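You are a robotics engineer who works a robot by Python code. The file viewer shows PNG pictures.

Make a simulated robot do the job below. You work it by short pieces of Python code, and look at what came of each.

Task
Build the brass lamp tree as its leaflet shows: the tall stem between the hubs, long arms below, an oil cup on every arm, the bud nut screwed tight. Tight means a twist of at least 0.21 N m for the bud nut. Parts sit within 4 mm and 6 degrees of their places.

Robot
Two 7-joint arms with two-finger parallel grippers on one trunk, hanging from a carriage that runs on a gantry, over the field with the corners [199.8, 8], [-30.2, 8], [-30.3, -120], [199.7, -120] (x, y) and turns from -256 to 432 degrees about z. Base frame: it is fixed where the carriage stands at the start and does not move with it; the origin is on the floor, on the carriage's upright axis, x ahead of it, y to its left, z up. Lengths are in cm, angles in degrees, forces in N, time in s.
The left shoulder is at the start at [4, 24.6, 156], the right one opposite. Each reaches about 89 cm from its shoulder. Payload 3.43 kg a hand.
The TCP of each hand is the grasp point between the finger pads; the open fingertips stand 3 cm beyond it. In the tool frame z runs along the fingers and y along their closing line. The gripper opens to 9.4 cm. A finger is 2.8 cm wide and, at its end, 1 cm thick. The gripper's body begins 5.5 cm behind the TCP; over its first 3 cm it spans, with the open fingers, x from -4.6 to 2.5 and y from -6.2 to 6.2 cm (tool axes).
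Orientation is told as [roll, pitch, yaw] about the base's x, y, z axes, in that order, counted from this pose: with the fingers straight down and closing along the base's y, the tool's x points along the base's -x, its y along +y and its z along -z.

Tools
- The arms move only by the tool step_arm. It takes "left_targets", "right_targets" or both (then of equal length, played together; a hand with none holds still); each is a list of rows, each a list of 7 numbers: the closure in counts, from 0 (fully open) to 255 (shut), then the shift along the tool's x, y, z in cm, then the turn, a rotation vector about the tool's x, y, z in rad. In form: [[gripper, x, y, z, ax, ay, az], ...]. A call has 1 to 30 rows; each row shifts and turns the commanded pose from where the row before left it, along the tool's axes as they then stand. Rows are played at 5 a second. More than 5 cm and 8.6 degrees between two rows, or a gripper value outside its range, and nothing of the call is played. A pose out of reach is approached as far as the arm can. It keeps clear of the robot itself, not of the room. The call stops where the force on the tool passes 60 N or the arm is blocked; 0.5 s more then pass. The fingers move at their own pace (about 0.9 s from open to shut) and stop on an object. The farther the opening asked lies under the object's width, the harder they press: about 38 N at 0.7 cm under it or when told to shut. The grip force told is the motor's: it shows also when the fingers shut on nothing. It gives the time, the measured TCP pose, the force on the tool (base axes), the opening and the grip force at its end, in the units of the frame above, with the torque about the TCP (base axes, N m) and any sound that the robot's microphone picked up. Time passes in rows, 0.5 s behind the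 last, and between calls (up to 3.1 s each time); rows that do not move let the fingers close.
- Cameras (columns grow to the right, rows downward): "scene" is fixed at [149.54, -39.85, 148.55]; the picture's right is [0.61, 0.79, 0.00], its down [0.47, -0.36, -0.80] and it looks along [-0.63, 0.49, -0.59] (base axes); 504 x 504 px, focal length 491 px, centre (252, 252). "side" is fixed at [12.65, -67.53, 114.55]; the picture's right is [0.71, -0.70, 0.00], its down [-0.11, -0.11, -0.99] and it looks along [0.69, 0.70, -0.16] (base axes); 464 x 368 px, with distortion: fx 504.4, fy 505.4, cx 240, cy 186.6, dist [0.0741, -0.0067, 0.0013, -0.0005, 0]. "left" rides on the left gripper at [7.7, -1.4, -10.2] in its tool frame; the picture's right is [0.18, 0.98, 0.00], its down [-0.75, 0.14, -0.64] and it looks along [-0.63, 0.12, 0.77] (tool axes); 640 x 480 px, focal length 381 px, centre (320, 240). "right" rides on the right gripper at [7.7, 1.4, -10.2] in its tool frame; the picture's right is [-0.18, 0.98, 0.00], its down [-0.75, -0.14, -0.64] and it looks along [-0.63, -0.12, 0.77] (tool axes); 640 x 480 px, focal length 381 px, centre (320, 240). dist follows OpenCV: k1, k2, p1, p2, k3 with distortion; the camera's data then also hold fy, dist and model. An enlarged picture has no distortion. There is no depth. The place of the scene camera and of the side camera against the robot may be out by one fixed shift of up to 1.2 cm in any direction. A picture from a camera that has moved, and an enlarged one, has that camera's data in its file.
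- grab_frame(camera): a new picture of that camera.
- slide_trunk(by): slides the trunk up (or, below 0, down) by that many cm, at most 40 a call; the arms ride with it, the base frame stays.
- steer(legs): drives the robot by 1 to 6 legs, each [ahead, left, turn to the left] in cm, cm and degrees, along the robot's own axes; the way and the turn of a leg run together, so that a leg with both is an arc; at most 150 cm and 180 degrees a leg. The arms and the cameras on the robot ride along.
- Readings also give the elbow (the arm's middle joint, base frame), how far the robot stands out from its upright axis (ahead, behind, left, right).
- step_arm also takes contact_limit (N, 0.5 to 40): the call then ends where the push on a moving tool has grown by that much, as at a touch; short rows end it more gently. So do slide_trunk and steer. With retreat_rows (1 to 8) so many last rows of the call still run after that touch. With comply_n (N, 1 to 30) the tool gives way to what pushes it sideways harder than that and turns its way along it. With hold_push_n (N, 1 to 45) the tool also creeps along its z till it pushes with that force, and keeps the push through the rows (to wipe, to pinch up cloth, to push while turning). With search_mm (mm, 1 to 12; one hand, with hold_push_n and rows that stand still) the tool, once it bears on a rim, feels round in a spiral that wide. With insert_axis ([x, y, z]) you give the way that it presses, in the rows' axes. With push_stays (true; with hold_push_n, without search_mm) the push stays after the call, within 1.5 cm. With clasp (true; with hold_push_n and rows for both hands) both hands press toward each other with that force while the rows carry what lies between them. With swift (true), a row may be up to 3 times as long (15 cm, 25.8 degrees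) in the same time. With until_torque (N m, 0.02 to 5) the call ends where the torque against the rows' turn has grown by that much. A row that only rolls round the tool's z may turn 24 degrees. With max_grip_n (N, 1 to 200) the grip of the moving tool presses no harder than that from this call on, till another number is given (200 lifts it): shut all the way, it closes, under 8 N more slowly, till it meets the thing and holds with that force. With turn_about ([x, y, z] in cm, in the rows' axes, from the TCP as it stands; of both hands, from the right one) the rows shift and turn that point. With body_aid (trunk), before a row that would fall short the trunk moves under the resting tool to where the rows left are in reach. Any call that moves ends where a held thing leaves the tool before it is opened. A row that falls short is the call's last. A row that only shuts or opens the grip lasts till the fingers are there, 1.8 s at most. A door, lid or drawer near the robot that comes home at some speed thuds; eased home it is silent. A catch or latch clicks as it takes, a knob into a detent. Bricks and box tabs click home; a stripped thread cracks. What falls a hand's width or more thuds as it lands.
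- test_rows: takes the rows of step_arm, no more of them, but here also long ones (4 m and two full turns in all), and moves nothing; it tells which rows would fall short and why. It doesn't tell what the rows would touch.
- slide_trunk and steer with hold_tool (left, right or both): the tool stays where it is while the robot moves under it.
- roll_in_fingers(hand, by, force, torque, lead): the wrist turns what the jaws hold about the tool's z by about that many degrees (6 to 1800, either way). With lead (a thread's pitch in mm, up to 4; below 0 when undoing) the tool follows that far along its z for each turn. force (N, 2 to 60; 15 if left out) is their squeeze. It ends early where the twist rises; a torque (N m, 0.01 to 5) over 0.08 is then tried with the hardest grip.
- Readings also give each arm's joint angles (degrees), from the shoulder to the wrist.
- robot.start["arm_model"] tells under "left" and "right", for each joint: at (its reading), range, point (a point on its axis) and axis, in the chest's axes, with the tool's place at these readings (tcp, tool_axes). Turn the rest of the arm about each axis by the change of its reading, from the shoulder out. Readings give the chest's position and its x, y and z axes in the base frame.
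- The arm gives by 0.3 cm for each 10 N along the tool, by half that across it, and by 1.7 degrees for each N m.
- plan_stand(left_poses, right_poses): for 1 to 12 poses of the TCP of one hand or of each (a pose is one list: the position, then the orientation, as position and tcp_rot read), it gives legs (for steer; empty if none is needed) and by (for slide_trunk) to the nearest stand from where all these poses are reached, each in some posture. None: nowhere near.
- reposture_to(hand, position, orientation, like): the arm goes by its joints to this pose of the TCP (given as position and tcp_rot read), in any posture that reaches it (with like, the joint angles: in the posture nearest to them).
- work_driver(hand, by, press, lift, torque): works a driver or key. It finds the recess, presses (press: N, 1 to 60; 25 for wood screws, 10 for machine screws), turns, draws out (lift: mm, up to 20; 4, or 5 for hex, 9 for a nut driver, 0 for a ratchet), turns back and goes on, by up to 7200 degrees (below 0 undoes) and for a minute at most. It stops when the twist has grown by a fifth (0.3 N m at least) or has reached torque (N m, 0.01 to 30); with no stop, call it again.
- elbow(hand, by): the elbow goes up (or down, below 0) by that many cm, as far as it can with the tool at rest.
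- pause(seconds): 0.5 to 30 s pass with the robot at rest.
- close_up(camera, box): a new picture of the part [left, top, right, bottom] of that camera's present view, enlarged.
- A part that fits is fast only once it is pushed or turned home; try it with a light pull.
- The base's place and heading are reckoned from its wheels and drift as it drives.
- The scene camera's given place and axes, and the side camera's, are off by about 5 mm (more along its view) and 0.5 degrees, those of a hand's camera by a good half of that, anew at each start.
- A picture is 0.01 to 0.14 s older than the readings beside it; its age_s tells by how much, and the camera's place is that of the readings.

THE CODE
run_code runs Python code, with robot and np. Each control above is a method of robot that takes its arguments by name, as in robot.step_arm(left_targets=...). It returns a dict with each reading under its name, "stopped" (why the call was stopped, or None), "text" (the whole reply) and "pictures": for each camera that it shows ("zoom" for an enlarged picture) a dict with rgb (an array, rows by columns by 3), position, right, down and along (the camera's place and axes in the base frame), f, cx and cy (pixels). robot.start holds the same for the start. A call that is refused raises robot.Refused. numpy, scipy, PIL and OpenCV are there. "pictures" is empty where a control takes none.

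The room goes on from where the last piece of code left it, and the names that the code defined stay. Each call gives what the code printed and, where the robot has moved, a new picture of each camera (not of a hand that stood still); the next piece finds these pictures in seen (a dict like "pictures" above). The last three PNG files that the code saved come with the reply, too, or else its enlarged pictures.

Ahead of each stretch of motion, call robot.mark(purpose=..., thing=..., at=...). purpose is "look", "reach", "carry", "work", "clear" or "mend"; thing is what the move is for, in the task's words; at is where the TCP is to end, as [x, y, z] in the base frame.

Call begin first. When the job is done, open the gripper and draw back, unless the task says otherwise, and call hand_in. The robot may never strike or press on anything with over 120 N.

Request:
begin()

```text
The code runs in /workdir/runs/start0.
time: 0.0
left_position: [31.43, 23.53, 109.04]
left_tcp_rot: [-0.1, -0.1, 0.0]
left_ft_force: [-0.3, 0.3, -0.2]
left_ft_torque: [0.0, -0.01, 0.02]
left_grip_width: 9.39
left_finger_force: 0.0
left_joint angles: [-19.8, 0.1, -1.4, 122.7, -1.7, -102.9, 3.0]
left_elbow: [-4.71, 24.19, 123.14]
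right_position: [59.39, -18.9, 105.67]
right_tcp_rot: [0.0, 0.1, 0.0]
right_ft_force: [0.5, -0.6, 0.0]
right_ft_torque: [0.0, 0.03, -0.03]
right_grip_width: 9.41
right_finger_force: 0.0
right_joint angles: [30.0, -3.7, -6.1, 58.9, 10.1, -89.1, -2.9]
right_elbow: [23.53, -22.04, 128.53]
trunk travel left (down, up): [-71.3, 6.8]
robot x, y, heading: [0.02, 0.4, 0.1]
stands out: [64.0, 10.6, 30.4, 30.7]
chest position: [0.08, -0.08, 155.96]
chest axes: [[1.0, 0.0, 0.0], [0.0, 1.0, 0.0], [0.0, 0.0, 1.0]]
at 0 s; pictures: scene, right, left, side
```

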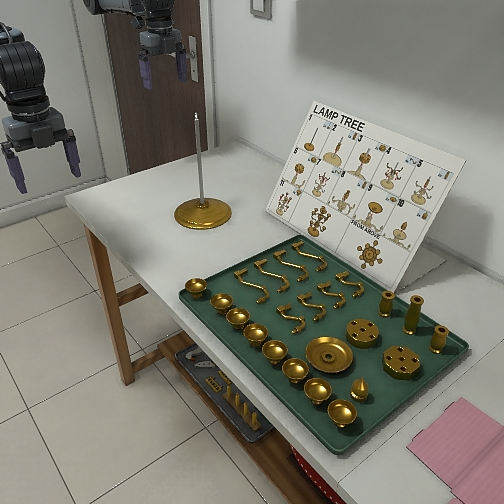

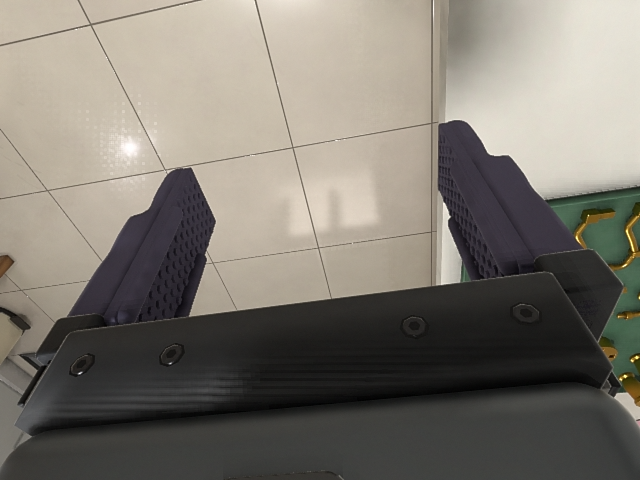

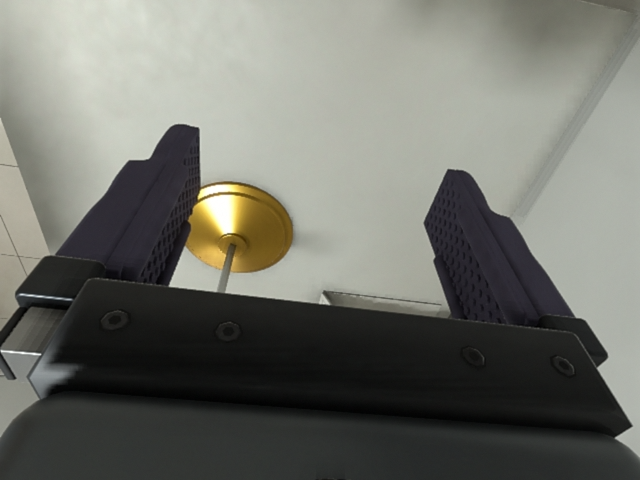

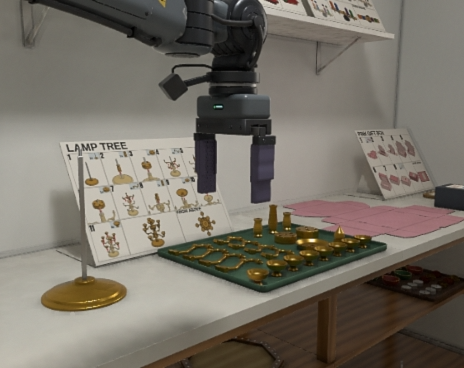

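```python
from PIL import Image
import cv2
print(robot.start.keys())
print(robot.start['arm_model'])
for k,v in robot.start['pictures'].items():
    print(k,{a:b for a,b in v.items() if a!='rgb'})
def zoom(cam,box,name=None):
    r=robot.close_up(camera=cam,box=box)
    p=r['pictures']['zoom']
    if name: Image.fromarray(p['rgb']).save(name)
    return p
p1=zoom('scene',[260,90,470,300],'leaf.png')
print(p1['rgb'].shape,{a:b for a,b in p1.items() if a!='rgb'})
p2=zoom('scene',[175,230,475,460],'tray.png')
p3=zoom('side',[50,130,240,275],'leaf2.png')
```

```text
dict_keys(['stopped', 'text', 'time', 'left_position', 'left_tcp_rot', 'left_ft_force', 'left_ft_torque', 'left_grip_width', 'left_finger_force', 'left_joint angles', 'left_elbow', 'right_position', 'right_tcp_rot', 'right_ft_force', 'right_ft_torque', 'right_grip_width', 'right_finger_force', 'right_joint angles', 'right_elbow', 'trunk travel left (down, up)', 'robot x, y, heading', 'stands out', 'chest position', 'chest axes', 'pictures', 'arm_model'])
{'left': {'at': [-19.81, 0.12, -1.44, 122.68, -1.7, -102.88, 3.04], 'range': [[-66.0, 170.0], [-23.0, 147.0], [-147.0, 147.0], [2.0, 144.0], [-84.0, 84.0], [-115.0, 115.0], [-172.0, 172.0]], 'point': [[4.0, 17.32, 0.0], [4.0, 24.62, 0.0], [0.56, 24.64, -9.56], [-4.54, 24.61, -32.93], [23.74, 23.94, -29.68], [31.35, 23.54, -27.93], [31.35, 23.54, -33.43]], 'axis': [[0.0, -1.0, 0.0], [0.9408, 0.0, -0.3389], [0.3389, -0.002, 0.9408], [-0.0243, -0.9997, 0.0066], [-0.2225, 0.0118, 0.9749], [-0.0531, -0.9986, 0.0], [0.0001, 0.0, 1.0]], 'slides': [False, False, False, False, False, False, False], 'tcp': [31.35, 23.54, -46.93], 'tool_axes': [[-1.0, 0.0001, 0.0001], [0.0001, 1.0, 0.0], [-0.0001, 0.0, -1.0]]}, 'right': {'at': [30.04, -3.73, -6.15, 58.9, 10.09, -89.14, -2.91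], 'range': [[-66.0, 170.0], [-23.0, 147.0], [-147.0, 147.0], [2.0, 144.0], [-84.0, 84.0], [-115.0, 115.0], [-172.0, 172.0]], 'point': [[4.0, -17.32, 0.0], [4.0, -24.62, 0.0], [9.08, -23.96, -8.78], [23.6, -22.08, -27.69], [51.63, -18.54, -31.24], [59.44, -18.93, -31.35], [59.44, -18.93, -36.85]], 'axis': [[0.0, -1.0, 0.0], [-0.8657, 0.0, -0.5006], [0.4995, 0.0651, -0.8639], [0.1251, -0.9921, -0.0024], [-0.015, 0.0005, -0.9999], [-0.0507, -0.9987, 0.0002], [0.0, -0.0002, -1.0]], 'slides': [False, False, False, False, False, False, False], 'tcp': [59.44, -18.94, -50.35], 'tool_axes': [[-1.0, -0.0001, 0.0], [-0.0001, 1.0, -0.0002], [0.0, -0.0002, -1.0]]}}
scene {'position': array([149.54, -39.85, 148.55]), 'right': array([0.6142, 0.7891, 0.    ]), 'down': array([ 0.4687, -0.3648, -0.8045]), 'along': array([-0.6348,  0.4942, -0.594 ]), 'f': 490.7, 'cx': 252.0, 'cy': 252.0, 'age_s': 0.057}
right {'position': array([ 51.68, -17.39, 115.9 ]), 'right': array([ 0.1845,  0.9828, -0.0014]), 'down': array([ 0.7531, -0.1405,  0.6428]), 'along': array([ 0.6315, -0.1196, -0.7661]), 'f': 381.1, 'cx': 320.0, 'cy': 240.0, 'age_s': 0.035}
left {'position': array([ 23.64,  22.15, 119.25]), 'right': array([-0.1823,  0.9832,  0.0017]), 'down': array([0.7543, 0.1387, 0.6417]), 'along': array([ 0.6307,  0.1182, -0.7669]), 'f': 381.1, 'cx': 320.0, 'cy': 240.0, 'age_s': 0.04}
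side {'position': array([ 12.65, -67.53, 114.55]), 'right': array([ 0.7135, -0.7006,  0.    ]), 'down': array([-0.1087, -0.1107, -0.9879]), 'along': array([ 0.6922,  0.7049, -0.1551]), 'f': 504.4, 'cx': 240.0, 'cy': 186.6, 'fy': 505.4, 'dist': array([ 0.0741, -0.0067,  0.0013, -0.0005,  0.    ]), 'model': 'radial', 'age_s': 0.048}
(504, 504, 3) {'position': array([149.54, -39.85, 148.55]), 'right': array([0.6142, 0.7891, 0.    ]), 'down': array([ 0.4687, -0.3648, -0.8045]), 'along': array([-0.6348,  0.4942, -0.594 ]), 'f': 1177.7, 'cx': -19.2, 'cy': 388.8, 'age_s': 0.057}
at 0 s; pictures: leaf.png, tray.png, leaf2.png
```

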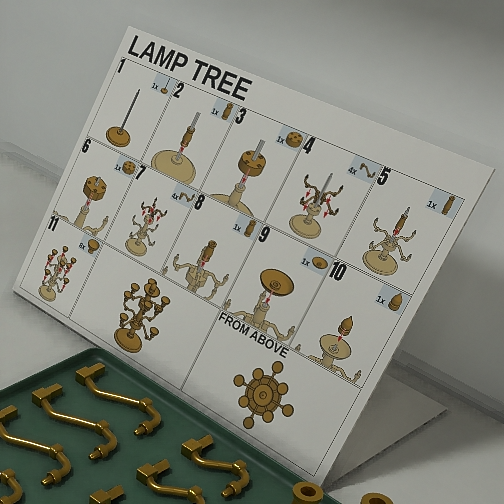

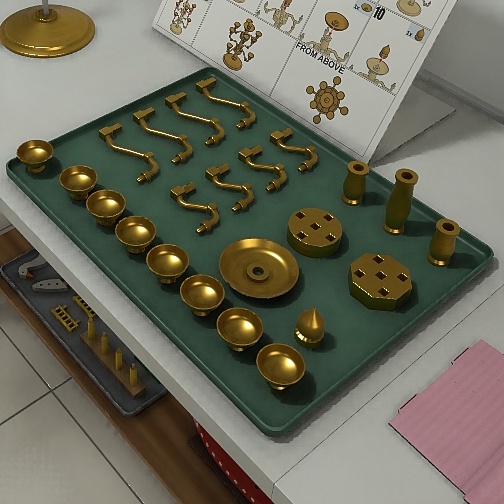

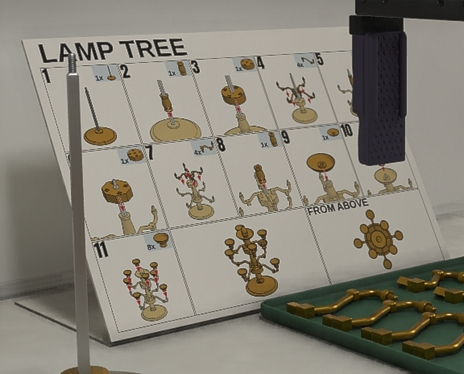

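```python
def mosaic(ims,cols,name):
    h=max(i.shape[0] for i in ims); w=max(i.shape[1] for i in ims)
    rows=(len(ims)+cols-1)//cols
    M=np.zeros((rows*h,cols*w,3),np.uint8)
    for k,i in enumerate(ims):
        r,c=divmod(k,cols); M[r*h:r*h+i.shape[0],c*w:c*w+i.shape[1]]=i
    Image.fromarray(M).save(name)
ims=[zoom('scene',b)['rgb'] for b in [[295,108,379,192],[360,132,444,216],[265,150,349,234],[335,170,419,254]]]
mosaic(ims,2,'a.png')
ims=[zoom('scene',b)['rgb'] for b in [[260,180,344,264],[330,210,414,294]]]
mosaic(ims,2,'b.png')
ims=[zoom('side',b)['rgb'] for b in [[60,145,138,207],[115,145,193,207],[70,180,148,242],[135,178,213,240],[85,210,163,272],[150,200,228,262]]]
mosaic(ims,2,'c.png')
```

```text
at 0 s; pictures: a.png, b.png, c.png
```

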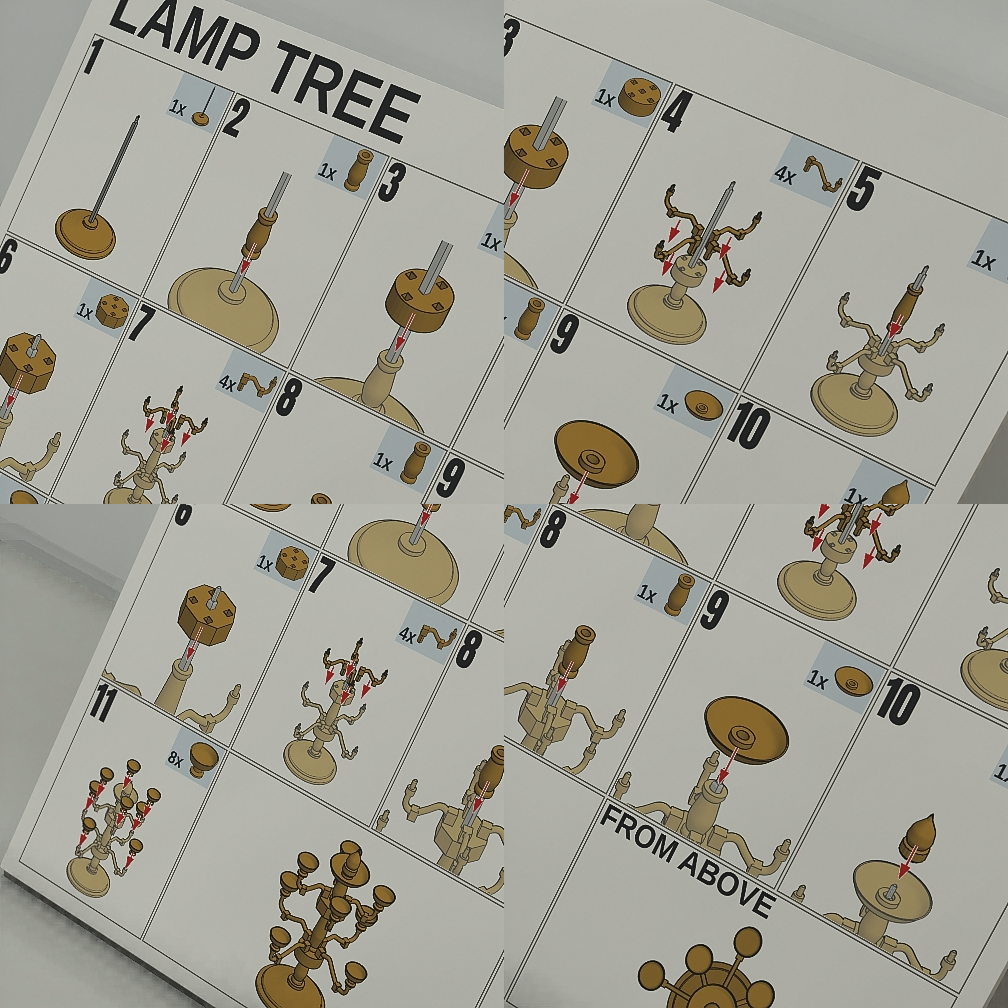

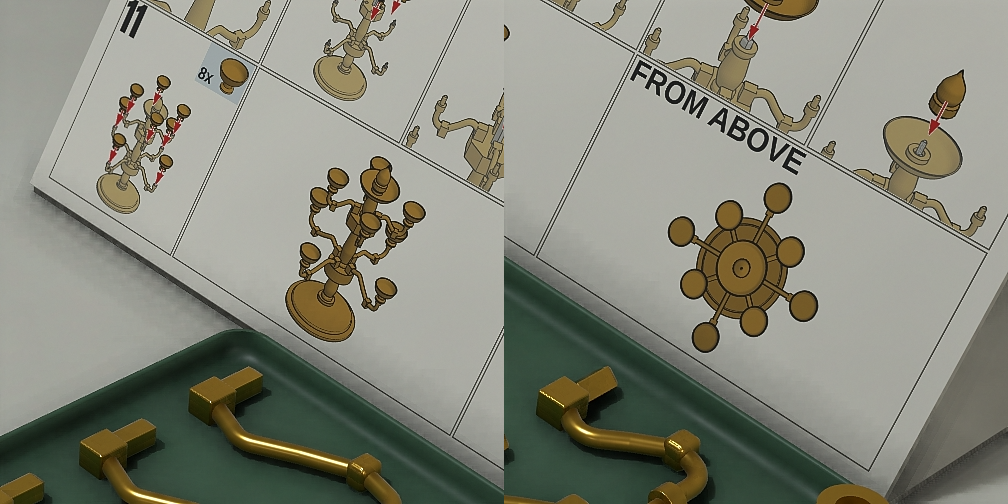

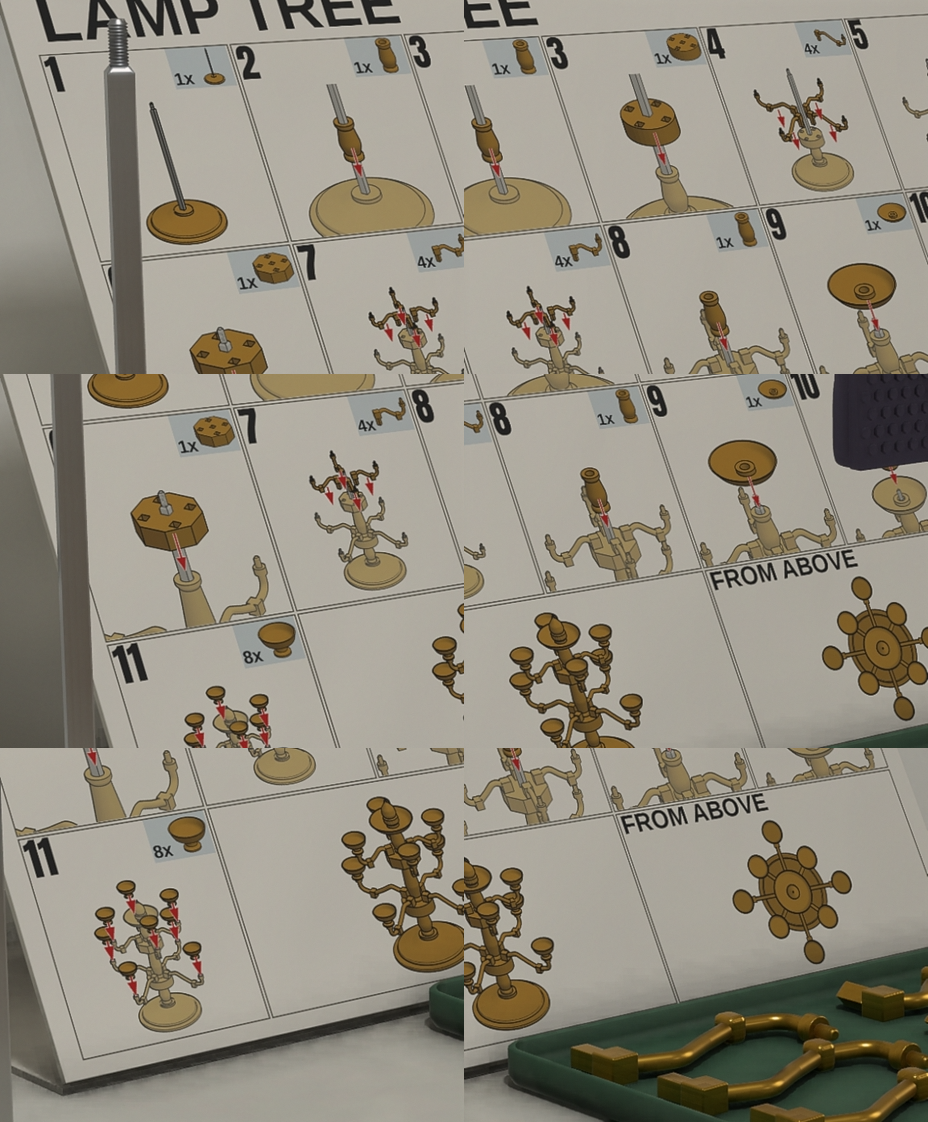

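```python
Z={}
for n,b in dict(a=[225,235,309,319],b=[280,235,364,319],c=[270,275,354,359],d=[375,280,459,364],e=[340,305,424,389],f=[300,330,384,414]).items():
    Z[n]=zoom('scene',b)
mosaic([Z[k]['rgb'] for k in 'abcd'],2,'a.png')
for n,b in dict(g=[175,265,259,349],h=[160,165,244,249],i=[160,100,244,184],j=[290,360,374,444]).items():
    Z[n]=zoom('scene',b)
mosaic([Z[k]['rgb'] for k in 'efgj'],2,'b.png')
mosaic([Z[k]['rgb'] for k in 'hi'],2,'c.png')
```

```text
at 0 s; pictures: a.png, b.png, c.png
```

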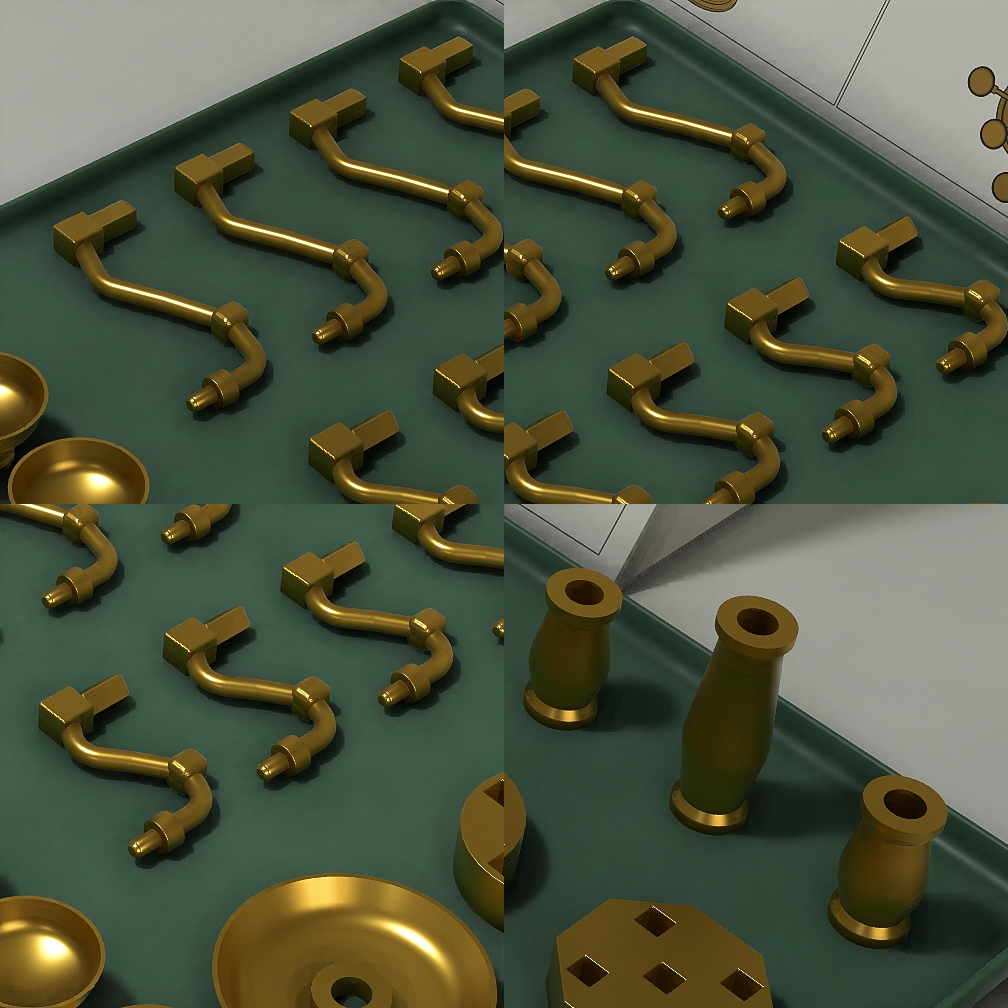

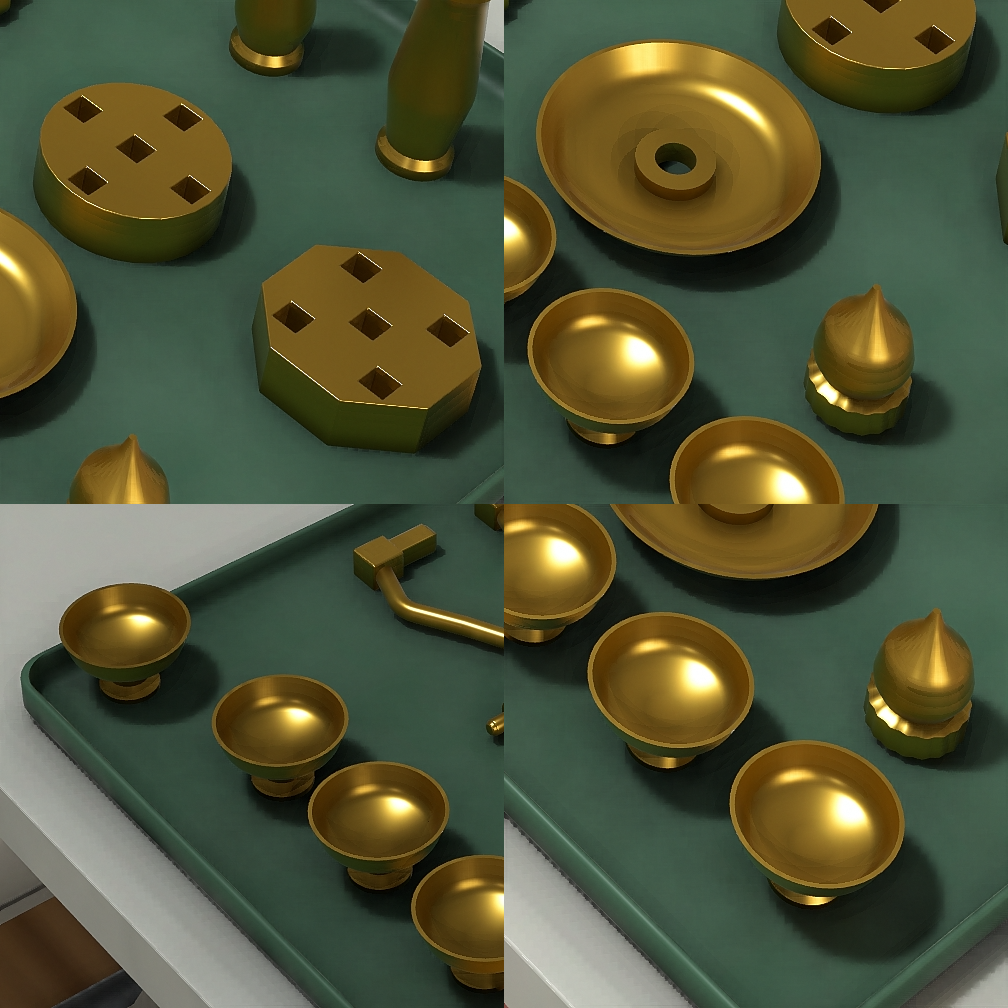

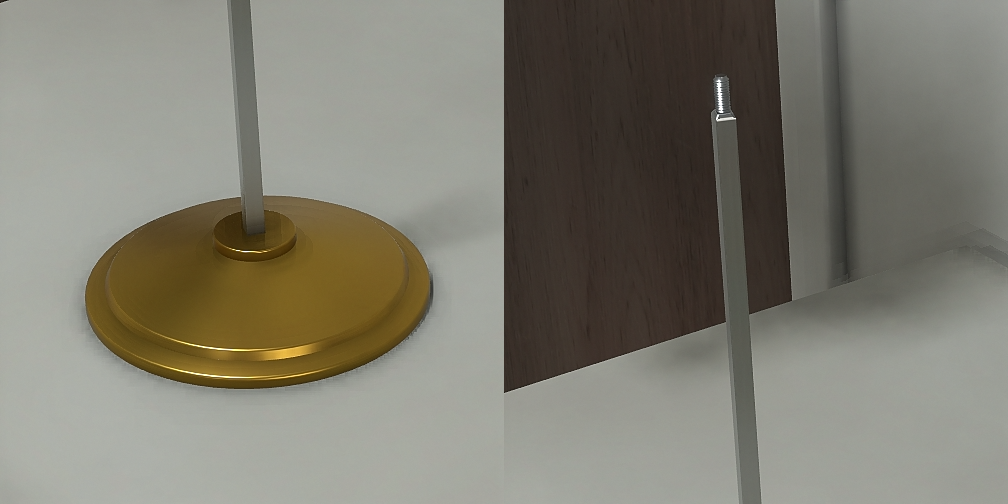

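```python
for n,b in dict(sa=[40,255,133,329],sb=[45,140,123,202],sc=[155,225,233,287],sd=[205,220,283,282],se=[240,195,318,257],sf=[295,210,373,272],sg=[240,240,318,302]).items():
    Z[n]=zoom('side',b)
    print(n,Z[n]['rgb'].shape,Z[n]['f'],Z[n]['cx'],Z[n]['cy'])
mosaic([Z[k]['rgb'] for k in ['sa','sb','sc','sd']],2,'a.png')
mosaic([Z[k]['rgb'] for k in ['se','sf','sg']],2,'b.png')
Z['la']=zoom('left',[160,170,320,290])
Z['ra']=zoom('right',[480,170,640,290])
mosaic([Z[k]['rgb'] for k in ['la','ra']],2,'c.png')
```

```text
sa (374, 464, 3) 2559.7 1001.4 -340.7
sb (374, 464, 3) 3058.6 1169.6 280.9
sc (374, 464, 3) 3009.4 505.6 -224.9
sd (374, 464, 3) 3003.0 208.1 -194.9
se (374, 464, 3) 3006.2 -0.1 -47.1
sf (374, 464, 3) 3019.0 -328.1 -136.8
sg (374, 464, 3) 3009.4 -0.1 -313.8
at 0 s; pictures: a.png, b.png, c.png
```

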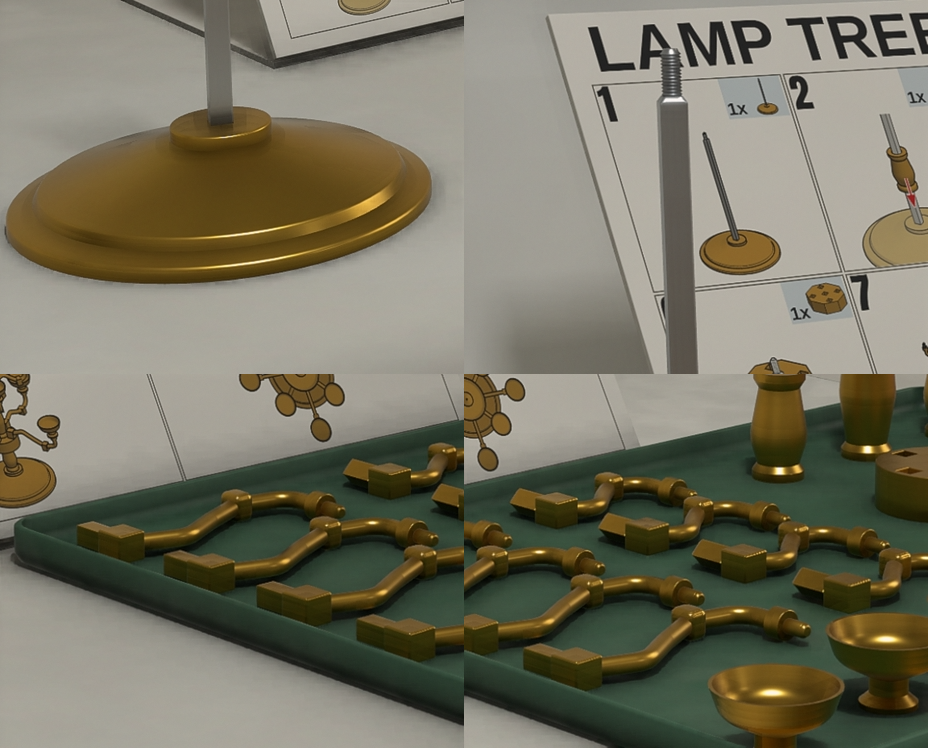

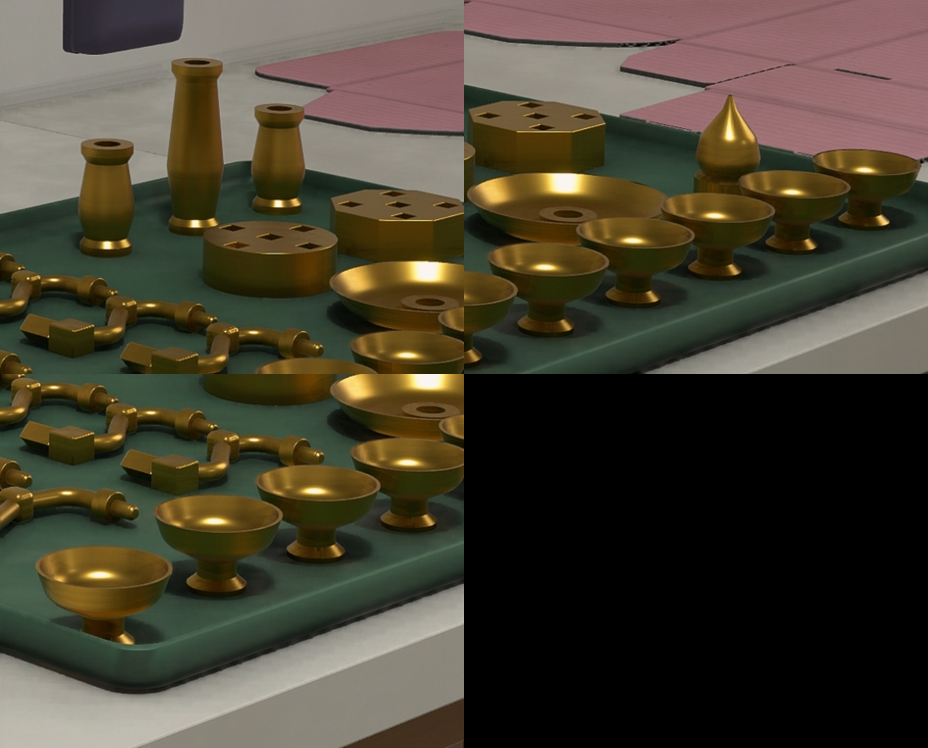

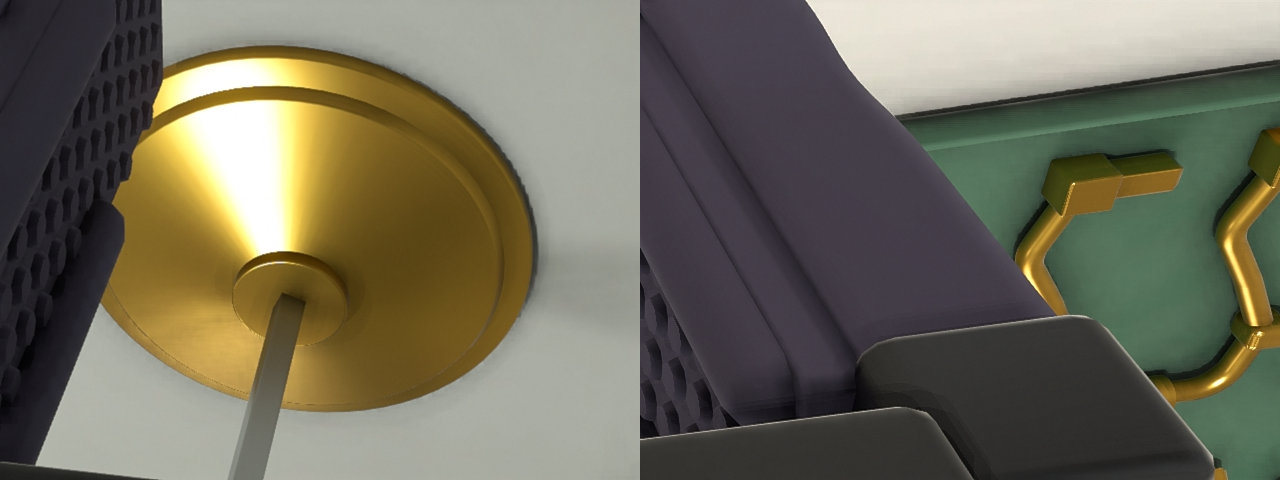

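```python
np.set_printoptions(precision=2,suppress=True,linewidth=160)
def ray(p,u,v):
    d=np.array(p['along'])+np.array(p['right'])*(u-p['cx'])/p['f']+np.array(p['down'])*(v-p['cy'])/p.get('fy',p['f'])
    return np.array(p['position'],float),d/np.linalg.norm(d)
def proj(p,X):
    d=np.asarray(X,float)-np.array(p['position'])
    z=d@np.array(p['along'])
    return np.stack([p['cx']+p['f']*(d@np.array(p['right']))/z,p['cy']+p.get('fy',p['f'])*(d@np.array(p['down']))/z],-1)
def tri(*obs):
    A=np.zeros((3,3));b=np.zeros(3);R=[]
    for p,u,v in obs:
        o,d=ray(p,u,v);M=np.eye(3)-np.outer(d,d);A+=M;b+=M@o;R.append((o,M))
    X=np.linalg.solve(A,b)
    return X,[round(float(np.linalg.norm(M@(X-o))),2) for o,M in R]
def onz(p,u,v,z):
    o,d=ray(p,u,v);return o+d*(z-o[2])/d[2]
print(Z['sa'].keys())
print('rod foot',tri((Z['h'],254,230),(Z['sa'],220,121),(Z['la'],290,302)))
print('rod foot',tri((Z['h'],254,230),(Z['sa'],220,121)))
print('rod tip',tri((Z['i'],721-504,77),(Z['sb'],671-464,50)))
print('rod shoulder',tri((Z['i'],724-504,118),(Z['sb'],673-464,102)))
print('stem1 top',tri((Z['d'],584-504,592-504),(Z['se'],107,144)))
print('tall top',tri((Z['d'],757-504,621-504),(Z['se'],197,62)))
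print('stem2 top',tri((Z['d'],905-504,803-504),(Z['se'],279,108)))
print('round hub',tri((Z['e'],135,148),(Z['se'],271,237)))
print('oct hub',tri((Z['e'],370,323),(Z['se'],400,205)))
print('dish boss',tri((Z['f'],676-504,157),(Z['se'],431,302)))
print('bud tip',tri((Z['f'],876-504,286),(Z['sf'],730-464,95)))
print('cup1',tri((Z['g'],125,626-504),(Z['sg'],104,567-374)))
print('cup8',tri((Z['j'],817-504,815-504),(Z['sf'],867-464,162)))
print('arm1 block',tri((Z['a'],79,227),(Z['sc'],407,627-374),(Z['ra'],1094-640,192)))
```

```text
dict_keys(['position', 'right', 'down', 'along', 'f', 'cx', 'cy', 'age_s', 'rgb'])
rod foot (array([55.59, 17.14, 83.43]), [0.12, 0.29, 0.26])
rod foot (array([55.42, 17.15, 83.3 ]), [0.15, 0.15])
rod tip (array([ 55.69,  17.05, 107.4 ]), [0.15, 0.15])
rod shoulder (array([ 55.69,  17.05, 105.82]), [0.11, 0.11])
stem1 top (array([109.5 ,  24.57,  85.18]), [0.48, 0.48])
tall top (array([115.52,  24.55,  88.18]), [0.5, 0.5])
stem2 top (array([121.5 ,  24.61,  85.11]), [0.54, 0.54])
round hub (array([111.  ,  16.1 ,  82.11]), [0.5, 0.5])
oct hub (array([120.02,  16.1 ,  82.06]), [0.57, 0.57])
dish boss (array([111.01,   7.35,  80.89]), [0.5, 0.5])
bud tip (array([119.81,   5.56,  84.82]), [0.52, 0.52])
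cup1 (array([81.72, -1.8 , 82.93]), [0.29, 0.29])
cup8 (array([121.37,  -0.33,  82.62]), [0.5, 0.5])
arm1 block (array([82.39,  8.38, 81.46]), [0.44, 0.27, 0.36])
at 0 s; pictures: none, as the robot has not moved
```

```python
import time,os
print(os.cpu_count())
S0=robot.start['pictures']
sc=S0['scene']
for n,(u,v) in dict(table_corner=(66,197),table_far=(240,141),table_front=(320,475),wall1=(503,283),leaf_bl=(265,210),leaf_br=(395,292),leaf_foot=(446,261),tray1=(179,293),tray2=(299,236),tray3=(469,349),tray4=(340,453)).items():
    print(n,onz(sc,u,v,80.0))
Z['leafs']=zoom('side',[50,130,240,275])
print('leaf top left',tri((p1,128,26),(Z['leafs'],22,41)))
Z['g1']=zoom('side',[140,30,320,210])
Z['g2']=zoom('scene',[0,20,180,200])
Z['g3']=zoom('scene',[80,0,220,140])
Z['sh']=zoom('side',[200,0,440,120])
mosaic([Z[k]['rgb'] for k in ['g1','g2','g3','sh']],2,'a.png')
```

```text
2
table_corner [24.35 -7.74 80.  ]
table_far [23.79 52.89 80.  ]
table_front [125.49  -8.58  80.  ]
wall1 [118.6   53.15  80.  ]
leaf_bl [63.56 31.47 80.  ]
leaf_br [106.14  32.32  80.  ]
leaf_foot [106.37  50.18  80.  ]
tray1 [78.32 -3.95 80.  ]
tray2 [78.15 30.38 80.  ]
tray3 [124.91  30.34  80.  ]
tray4 [124.85  -3.76  80.  ]
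leaf top left (array([ 64.97,  45.07, 106.59]), [0.27, 0.27])
at 0 s; pictures: a.png
```

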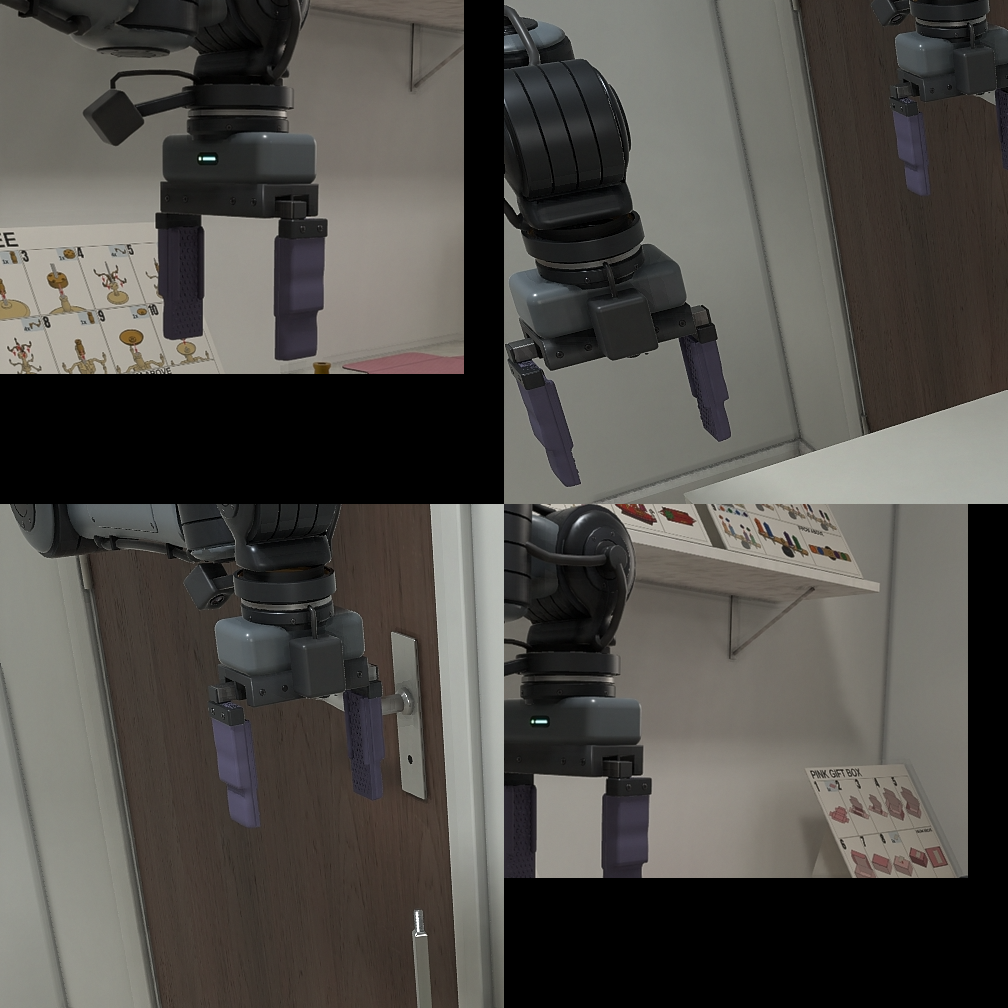

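```python
def ony(p,u,v,y):
    o,d=ray(p,u,v);return o+d*(y-o[1])/d[1]
def onx(p,u,v,x):
    o,d=ray(p,u,v);return o+d*(x-o[0])/d[0]
b0=ony(Z['sh'],731-504,595-504,53);print('bracket top',b0, ony(Z['sh'],733-504,657-504,53))
print('shelf front corner',onz(Z['sh'],879-504,591-504,b0[2]),onz(Z['sh'],640-504,547-504,b0[2]), onz(Z['sh'],815-504,587-504,b0[2]))
Z['sh2']=zoom('side',[0,0,120,96])
Z['f1']=zoom('side',[180,125,283,208])
Z['f2']=zoom('scene',[0,120,90,210])
Z['f3']=zoom('scene',[120,15,204,99])
mosaic([Z[k]['rgb'] for k in ['sh2','f1','f2','f3']],2,'a.png')
from scipy.spatial.transform import Rotation as Rot
from scipy.optimize import least_squares
AM=robot.start['arm_model']
R0=np.diag([-1.,1,-1])
def rpy2R(r): return Rot.from_euler('xyz',r,degrees=True).as_matrix()@R0
def R2rpy(R): return Rot.from_matrix(R@R0.T).as_euler('xyz',degrees=True)
def rod(ax,a):
    K=np.array([[0,-ax[2],ax[1]],[ax[2],0,-ax[0]],[-ax[1],ax[0],0]])
    return np.eye(3)+np.sin(a)*K+(1-np.cos(a))*K@K
_M={h:dict(at=np.array(AM[h]['at']),pt=np.array(AM[h]['point']),ax=np.array([np.array(a)/np.linalg.norm(a) for a in AM[h]['axis']]),tcp=np.array(AM[h]['tcp']),T=np.array(AM[h]['tool_axes']).T,rng=np.array(AM[h]['range'])) for h in AM}
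def fk(h,q,chest=(np.zeros(3),np.eye(3))):
    m=_M[h];R=chest[1].copy();t=np.array(chest[0],float);pts=[];axs=[]
    for i in range(7):
        p=R@m['pt'][i]+t;pts.append(p);axs.append(R@m['ax'][i])
        Ri=rod(m['ax'][i],np.radians(q[i]-m['at'][i]))
        R=R@Ri;t=p-R@m['pt'][i]
    return R@m['tcp']+t,R@m['T'],np.array(pts),np.array(axs)
for h in AM:
    p,R,pts,axs=fk(h,np.zeros(7));print(h,p,'\n',R,'\n',pts,'\n',axs)
```

```text
bracket top [171.61  53.   138.91] [172.71  53.   127.19]
shelf front corner [186.71  29.89 138.91] [119.6   29.67 138.91] [173.3   35.27 138.91]
left [  4.    24.62 -89.  ] 
 [[-1.  0. -0.]
 [ 0.  1.  0.]
 [ 0.  0. -1.]] 
 [[  4.    17.32   0.  ]
 [  4.    24.62   0.  ]
 [  4.    24.62 -10.16]
 [  7.13  24.62 -33.88]
 [  3.99  24.61 -62.18]
 [  4.    24.62 -70.  ]
 [  4.    24.62 -75.5 ]] 
 [[ 0. -1.  0.]
 [ 1.  0. -0.]
 [ 0.  0.  1.]
 [ 0. -1.  0.]
 [ 1. -0. -0.]
 [ 0. -1. -0.]
 [ 0. -0.  1.]]
right [  4.   -24.62 -89.  ] 
 [[-1.  0.  0.]
 [ 0.  1. -0.]
 [-0. -0. -1.]] 
 [[  4.   -17.32   0.  ]
 [  4.   -24.62   0.  ]
 [  4.   -24.62 -10.17]
 [  7.12 -24.62 -33.88]
 [  3.99 -24.62 -62.18]
 [  4.   -24.61 -70.  ]
 [  4.   -24.61 -75.5 ]] 
 [[ 0. -1.  0.]
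 [-1.  0.  0.]
 [-0.  0. -1.]
 [-0. -1. -0.]
 [-1.  0. -0.]
 [-0. -1.  0.]
 [ 0. -0. -1.]]
at 0 s; pictures: a.png
```

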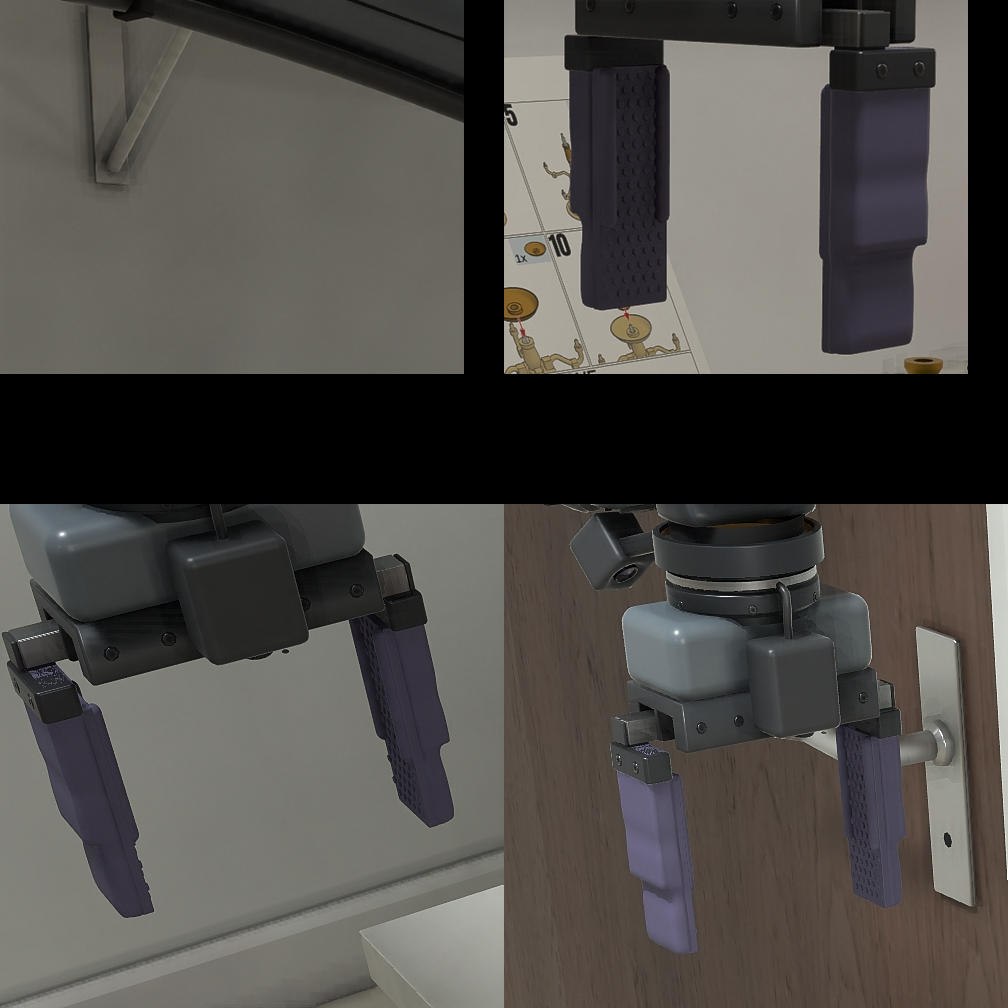

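```python
def unit(v): v=np.asarray(v,float);return v/np.linalg.norm(v)
def Rz(d): return rod(np.array([0,0,1.]),np.radians(d))
def Rtool(a,x):
    a=unit(a);x=np.asarray(x,float);x=unit(x-a*(x@a));return np.stack([x,np.cross(a,x),a],1)
def tiltR(az,phi):
    # fingers point down and toward azimuth az; camera on the low/back side
    h=np.array([np.cos(np.radians(az)),np.sin(np.radians(az)),0]);p=np.radians(phi)
    return Rtool(h*np.sin(p)-np.array([0,0,np.cos(p)]),-h*np.cos(p)-np.array([0,0,np.sin(p)]))
def rotvec(R):
    return Rot.from_matrix(R).as_rotvec()
def ik(h,p,R,q0,chest,it=60,center=0.0):
    m=_M[h];q=np.array(q0,float);lo,hi=m['rng'][:,0]+2,m['rng'][:,1]-2
    mid=(lo+hi)/2;half=(hi-lo)/2
    for k in range(it):
        pp,RR,pts,axs=fk(h,q,chest)
        e=np.r_[p-pp,20*rotvec(R@RR.T)]
        ne=np.linalg.norm(e)
        if ne<0.01 and (center==0 or k>it-10): break
        J=np.vstack([np.cross(axs,pp-pts).T,20*axs.T])
        Ji=J.T@np.linalg.inv(J@J.T+(0.3+0.02*ne**2)*np.eye(6))
        dq=np.degrees(Ji@e)
        if center and k<it-12:
            s=(q-mid)/half;g=-s**5*center*60
            dq+=(np.eye(7)-np.linalg.pinv(J,1e-3)@J)@g
        dq*=min(1,15/max(1e-9,abs(dq).max()))
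        q=np.clip(q+dq,lo,hi)
    pp,RR,pts,axs=fk(h,q,chest)
    return q,np.linalg.norm(np.r_[p-pp,20*rotvec(R@RR.T)]),pts
def best_ik(h,p,R,chest,seeds=None):
    m=_M[h];best=None
    for s in seeds or [[20,25,0,70,0,-60,0],[20,25,0,70,0,-60,120],[20,25,0,70,0,-60,-120]]:
        q,e,pts=ik(h,p,R,s,chest,it=45,center=0.3)
        mg=min((q-m['rng'][:,0]).min(),(m['rng'][:,1]-q).min())
        sc_=mg if e<0.1 else -e
        if best is None or sc_>best[0]: best=(sc_,q,pts)
    return best
ROD=np.array([55.6,17.1,0])
def key_poses(psi=-15):
    P=[]
    def add(h,n,g,R,d=2.0): P.append((h,n,np.array(g,float)-d*R[:,2],R))
    add('right','stemA',[109.5,24.6,84],tiltR(90,42))
    add('right','stemT',[115.5,24.6,87],tiltR(90,42))
    add('right','stemB',[121.5,24.6,84],tiltR(90,0))
    add('right','hub',[111,16,81.5],tiltR(45,42))
    add('right','oct',[120,16,81.5],tiltR(45,42))
    add('right','bud',[120,5.6,82],tiltR(90,0))
    add('right','rodhi',ROD+[0,0,114],tiltR(125,42))
    add('right','rodlo',ROD+[0,0,86],tiltR(125,42))
    add('right','rodtop',ROD+[0,0,114],tiltR(110,0))
    add('right','arm1',[88,10,81],tiltR(0,0))
    add('right','arm8',[102,25,81],tiltR(0,0))
    for k in range(8):
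        az=psi+45*k;r=np.array([np.cos(np.radians(az)),np.sin(np.radians(az)),0])
        add('left','in%d'%az,ROD+2.1*r+[0,0,92 if k%2==0 else 102],tiltR(az+180,30),2.5)
    return P
import itertools
t0=time.time()
for (x,y,z,hd) in [(68,-25,140,90),(70,-20,145,90),(75,-22,142,90),(62,-22,142,75),(72,-15,145,90)]:
    ch=(np.array([x,y,z]),Rz(hd))
    print((x,y,z,hd),' '.join('%s:%.0f'%(n,best_ik(h,p,R,ch)[0]) for h,n,p,R in key_poses()),time.time()-t0)
```

```text
(68, -25, 140, 90) stemA:54 stemT:55 stemB:34 hub:49 oct:53 bud:25 rodhi:23 rodlo:35 rodtop:-8 arm1:25 arm8:28 in-15:-1 in30:-14 in75:-8 in120:10 in165:-1 in210:20 in255:24 in300:4 0.6096079349517822
(70, -20, 145, 90) stemA:56 stemT:55 stemB:38 hub:47 oct:54 bud:30 rodhi:26 rodlo:30 rodtop:-6 arm1:32 arm8:28 in-15:4 in30:-12 in75:-5 in120:17 in165:24 in210:17 in255:25 in300:10 1.224518060684204
(75, -22, 142, 90) stemA:49 stemT:47 stemB:30 hub:40 oct:50 bud:27 rodhi:20 rodlo:24 rodtop:-7 arm1:27 arm8:28 in-15:3 in30:-13 in75:-8 in120:14 in165:22 in210:18 in255:21 in300:12 1.7839252948760986
(62, -22, 142, 75) stemA:66 stemT:60 stemB:-0 hub:60 oct:66 bud:33 rodhi:19 rodlo:33 rodtop:-7 arm1:30 arm8:29 in-15:-3 in30:-16 in75:-8 in120:17 in165:25 in210:8 in255:20 in300:-2 2.3889429569244385
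(72, -15, 145, 90) stemA:49 stemT:47 stemB:33 hub:39 oct:51 bud:34 rodhi:23 rodlo:28 rodtop:-7 arm1:32 arm8:26 in-15:3 in30:-13 in75:-6 in120:17 in165:25 in210:10 in255:19 in300:10 3.0581159591674805
at 0 s; pictures: none, as the robot has not moved
```

```python
for (x,y,z,hd) in [(72,-15,156,90),(72,-10,156,90),(75,-10,150,90),(78,-10,156,90),(78,-5,156,90),(80,-15,152,90),(80,-12,154,100),(75,-12,154,80)]:
    ch=(np.array([x,y,z]),Rz(hd))
    print((x,y,z,hd),' '.join('%s:%.0f'%(n,best_ik(h,p,R,ch)[0]) for h,n,p,R in key_poses()))
ch=(np.array([75,-12,154]),Rz(90))
for h,n,p,R in key_poses():
    b=best_ik(h,p,R,ch);print(n,round(b[0]),b[1].round(),b[2][3].round(),b[2][5].round())
```

```text
(72, -15, 156, 90) stemA:62 stemT:60 stemB:40 hub:45 oct:54 bud:47 rodhi:33 rodlo:17 rodtop:5 arm1:33 arm8:29 in-15:19 in30:-4 in75:8 in120:18 in165:25 in210:29 in255:41 in300:24
(72, -10, 156, 90) stemA:57 stemT:53 stemB:40 hub:40 oct:50 bud:43 rodhi:30 rodlo:19 rodtop:3 arm1:33 arm8:29 in-15:17 in30:-5 in75:6 in120:19 in165:27 in210:23 in255:38 in300:21
(75, -10, 150, 90) stemA:55 stemT:51 stemB:34 hub:38 oct:43 bud:34 rodhi:25 rodlo:20 rodtop:-3 arm1:39 arm8:27 in-15:10 in30:-9 in75:-3 in120:17 in165:28 in210:13 in255:25 in300:11
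(78, -10, 156, 90) stemA:59 stemT:55 stemB:37 hub:34 oct:43 bud:44 rodhi:21 rodlo:5 rodtop:-0 arm1:35 arm8:28 in-15:21 in30:-4 in75:5 in120:18 in165:27 in210:25 in255:37 in300:20
(78, -5, 156, 90) stemA:54 stemT:50 stemB:39 hub:34 oct:38 bud:40 rodhi:17 rodlo:6 rodtop:4 arm1:33 arm8:28 in-15:19 in30:-4 in75:5 in120:18 in165:30 in210:21 in255:36 in300:18
(80, -15, 152, 90) stemA:63 stemT:57 stemB:35 hub:34 oct:43 bud:45 rodhi:19 rodlo:7 rodtop:-8 arm1:40 arm8:30 in-15:18 in30:-6 in75:-1 in120:15 in165:26 in210:24 in255:32 in300:16
(80, -12, 154, 100) stemA:52 stemT:49 stemB:35 hub:32 oct:38 bud:33 rodhi:25 rodlo:10 rodtop:3 arm1:41 arm8:32 in-15:21 in30:-4 in75:4 in120:16 in165:23 in210:29 in255:37 in300:21
(75, -12, 154, 80) stemA:60 stemT:66 stemB:37 hub:40 oct:51 bud:43 rodhi:22 rodlo:11 rodtop:-3 arm1:33 arm8:26 in-15:15 in30:-6 in75:-0 in120:18 in165:31 in210:19 in255:33 in300:16
stemA 59 [ -7.  43. -52.  77.  20. -17.  55.] [121.  -9. 127.] [109.  11. 100.]
stemT 55 [-11.  50. -46.  82.  15. -15.  59.] [124. -10. 131.] [115.  11. 103.]
stemB 38 [  2.  15.  22.  60. -32. -64.   6.] [109.  -4. 122.] [121.  25. 105.]
hub 36 [-21.  13. -25.  73.  42. -26.  46.] [106. -17. 122.] [101.   6.  97.]
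oct 47 [-12.  38. -51.  71.  37. -38.  81.] [118. -12. 126.] [110.   6.  97.]
bud 43 [-23.  49. -23.  81. -35. -29.  65.] [125. -14. 132.] [120.   6. 103.]
rodhi 27 [ 41.   4. -98. 109.  -4. -83.  75.] [ 99.  14. 128.] [ 64.   6. 130.]
rodlo 15 [  8.  -8. -86.  52.  28. -29.  32.] [ 92.  -3. 121.] [ 64.   6. 102.]
rodtop 2 [  14.  -19.  -62.   89.   11. -113.   33.] [ 86.   1. 124.] [ 56.  17. 135.]
arm1 37 [  37.   26. -110.   81.  -35.  -39. -135.] [112.  10. 128.] [ 88.  10. 102.]
arm8 28 [ -2.   5.  -0.  67. -11. -65. 100.] [102.  -6. 120.] [102.  25. 102.]
in-15 16 [ 15.  26. -82.  93.  37. -99. 115.] [ 38.   1. 123.] [ 68.  14. 111.]
in30 -5 [   9.   21.  -53.  102.   25. -113.  143.] [ 41.  -1. 122.] [ 67.  24. 121.]
in75 0 [   4.   -8.    7.   73.  -50. -113. -146.] [ 55.  -3. 121.] [ 59.  30. 111.]
in120 18 [  65.   45. -104.   95.  -66.    9.  -12.] [ 29.  16. 142.] [ 49.  28. 121.]
in165 27 [ 16.  49. -54.  88. -57.  -8.  -3.] [ 26.   0. 131.] [ 43.  20. 111.]
in210 22 [-26.  49. -13. 122. -48. -30.  31.] [ 25. -15. 132.] [ 44.  11. 121.]
in255 34 [-12.  49. -59. 110.  18. -42.  42.] [ 27. -11. 130.] [ 52.   5. 111.]
in300 19 [  32.   47. -100.  125.    1.  -92.  123.] [ 28.   5. 132.] [ 62.   6. 121.]
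at 0 s; pictures: none, as the robot has not moved
```

```python
def topview(p,x0,x1,y0,y1,z,s=40,grid=True):
    xs=np.arange(x0,x1,1/s);ys=np.arange(y1,y0,-1/s)
    X,Y=np.meshgrid(xs,ys);P=np.stack([X,Y,np.full_like(X,z)],-1)
    uv=proj(p,P).astype(np.float32)-0.5
    im=cv2.remap(p['rgb'],uv[...,0],uv[...,1],cv2.INTER_CUBIC)
    if grid:
        for x in range(int(np.ceil(x0)),int(x1)+1):
            u=int(round((x-x0)*s));cv2.line(im,(u,0),(u,6),(255,255,255),1)
            cv2.putText(im,str(x),(u-8,18),0,0.35,(255,255,255),1)
            for y in range(int(np.ceil(y0)),int(y1)+1):
                v=int(round((y1-y)*s))
                if 0<=v<im.shape[0] and 0<=u<im.shape[1]: im[max(v-1,0):v+1,max(u-1,0):u+1]=(255,255,255)
        for y in range(int(np.ceil(y0)),int(y1)+1):
            v=int(round((y1-y)*s));cv2.putText(im,str(y),(2,v+4),0,0.35,(255,255,255),1)
    return im
def save(im,n): Image.fromarray(im).save(n)
mosaic([topview(Z['a'],79,95,3,19,81.3,55),topview(Z['c'],93,109,4,20,81.3,55)],2,'a.png')
Z['lb']=zoom('left',[180,205,286,285])
Z['sr']=zoom('side',[55,225,132,287])
save(Z['lb']['rgb'],'b.png')
save(topview(Z['lb'],53,58.5,14.5,20,83.4,120),'c.png')
START={k:v for k,v in Z.items()}
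for h in ['left','right']:
    for n,b in dict(A=[110,110,230,200],B=[410,110,530,200],C=[110,160,230,250],D=[410,160,530,250],E=[40,280,260,400],F=[390,280,610,400]).items():
        START[h+n]=zoom(h,b)
```

```text
at 0 s; pictures: a.png, b.png, c.png
```

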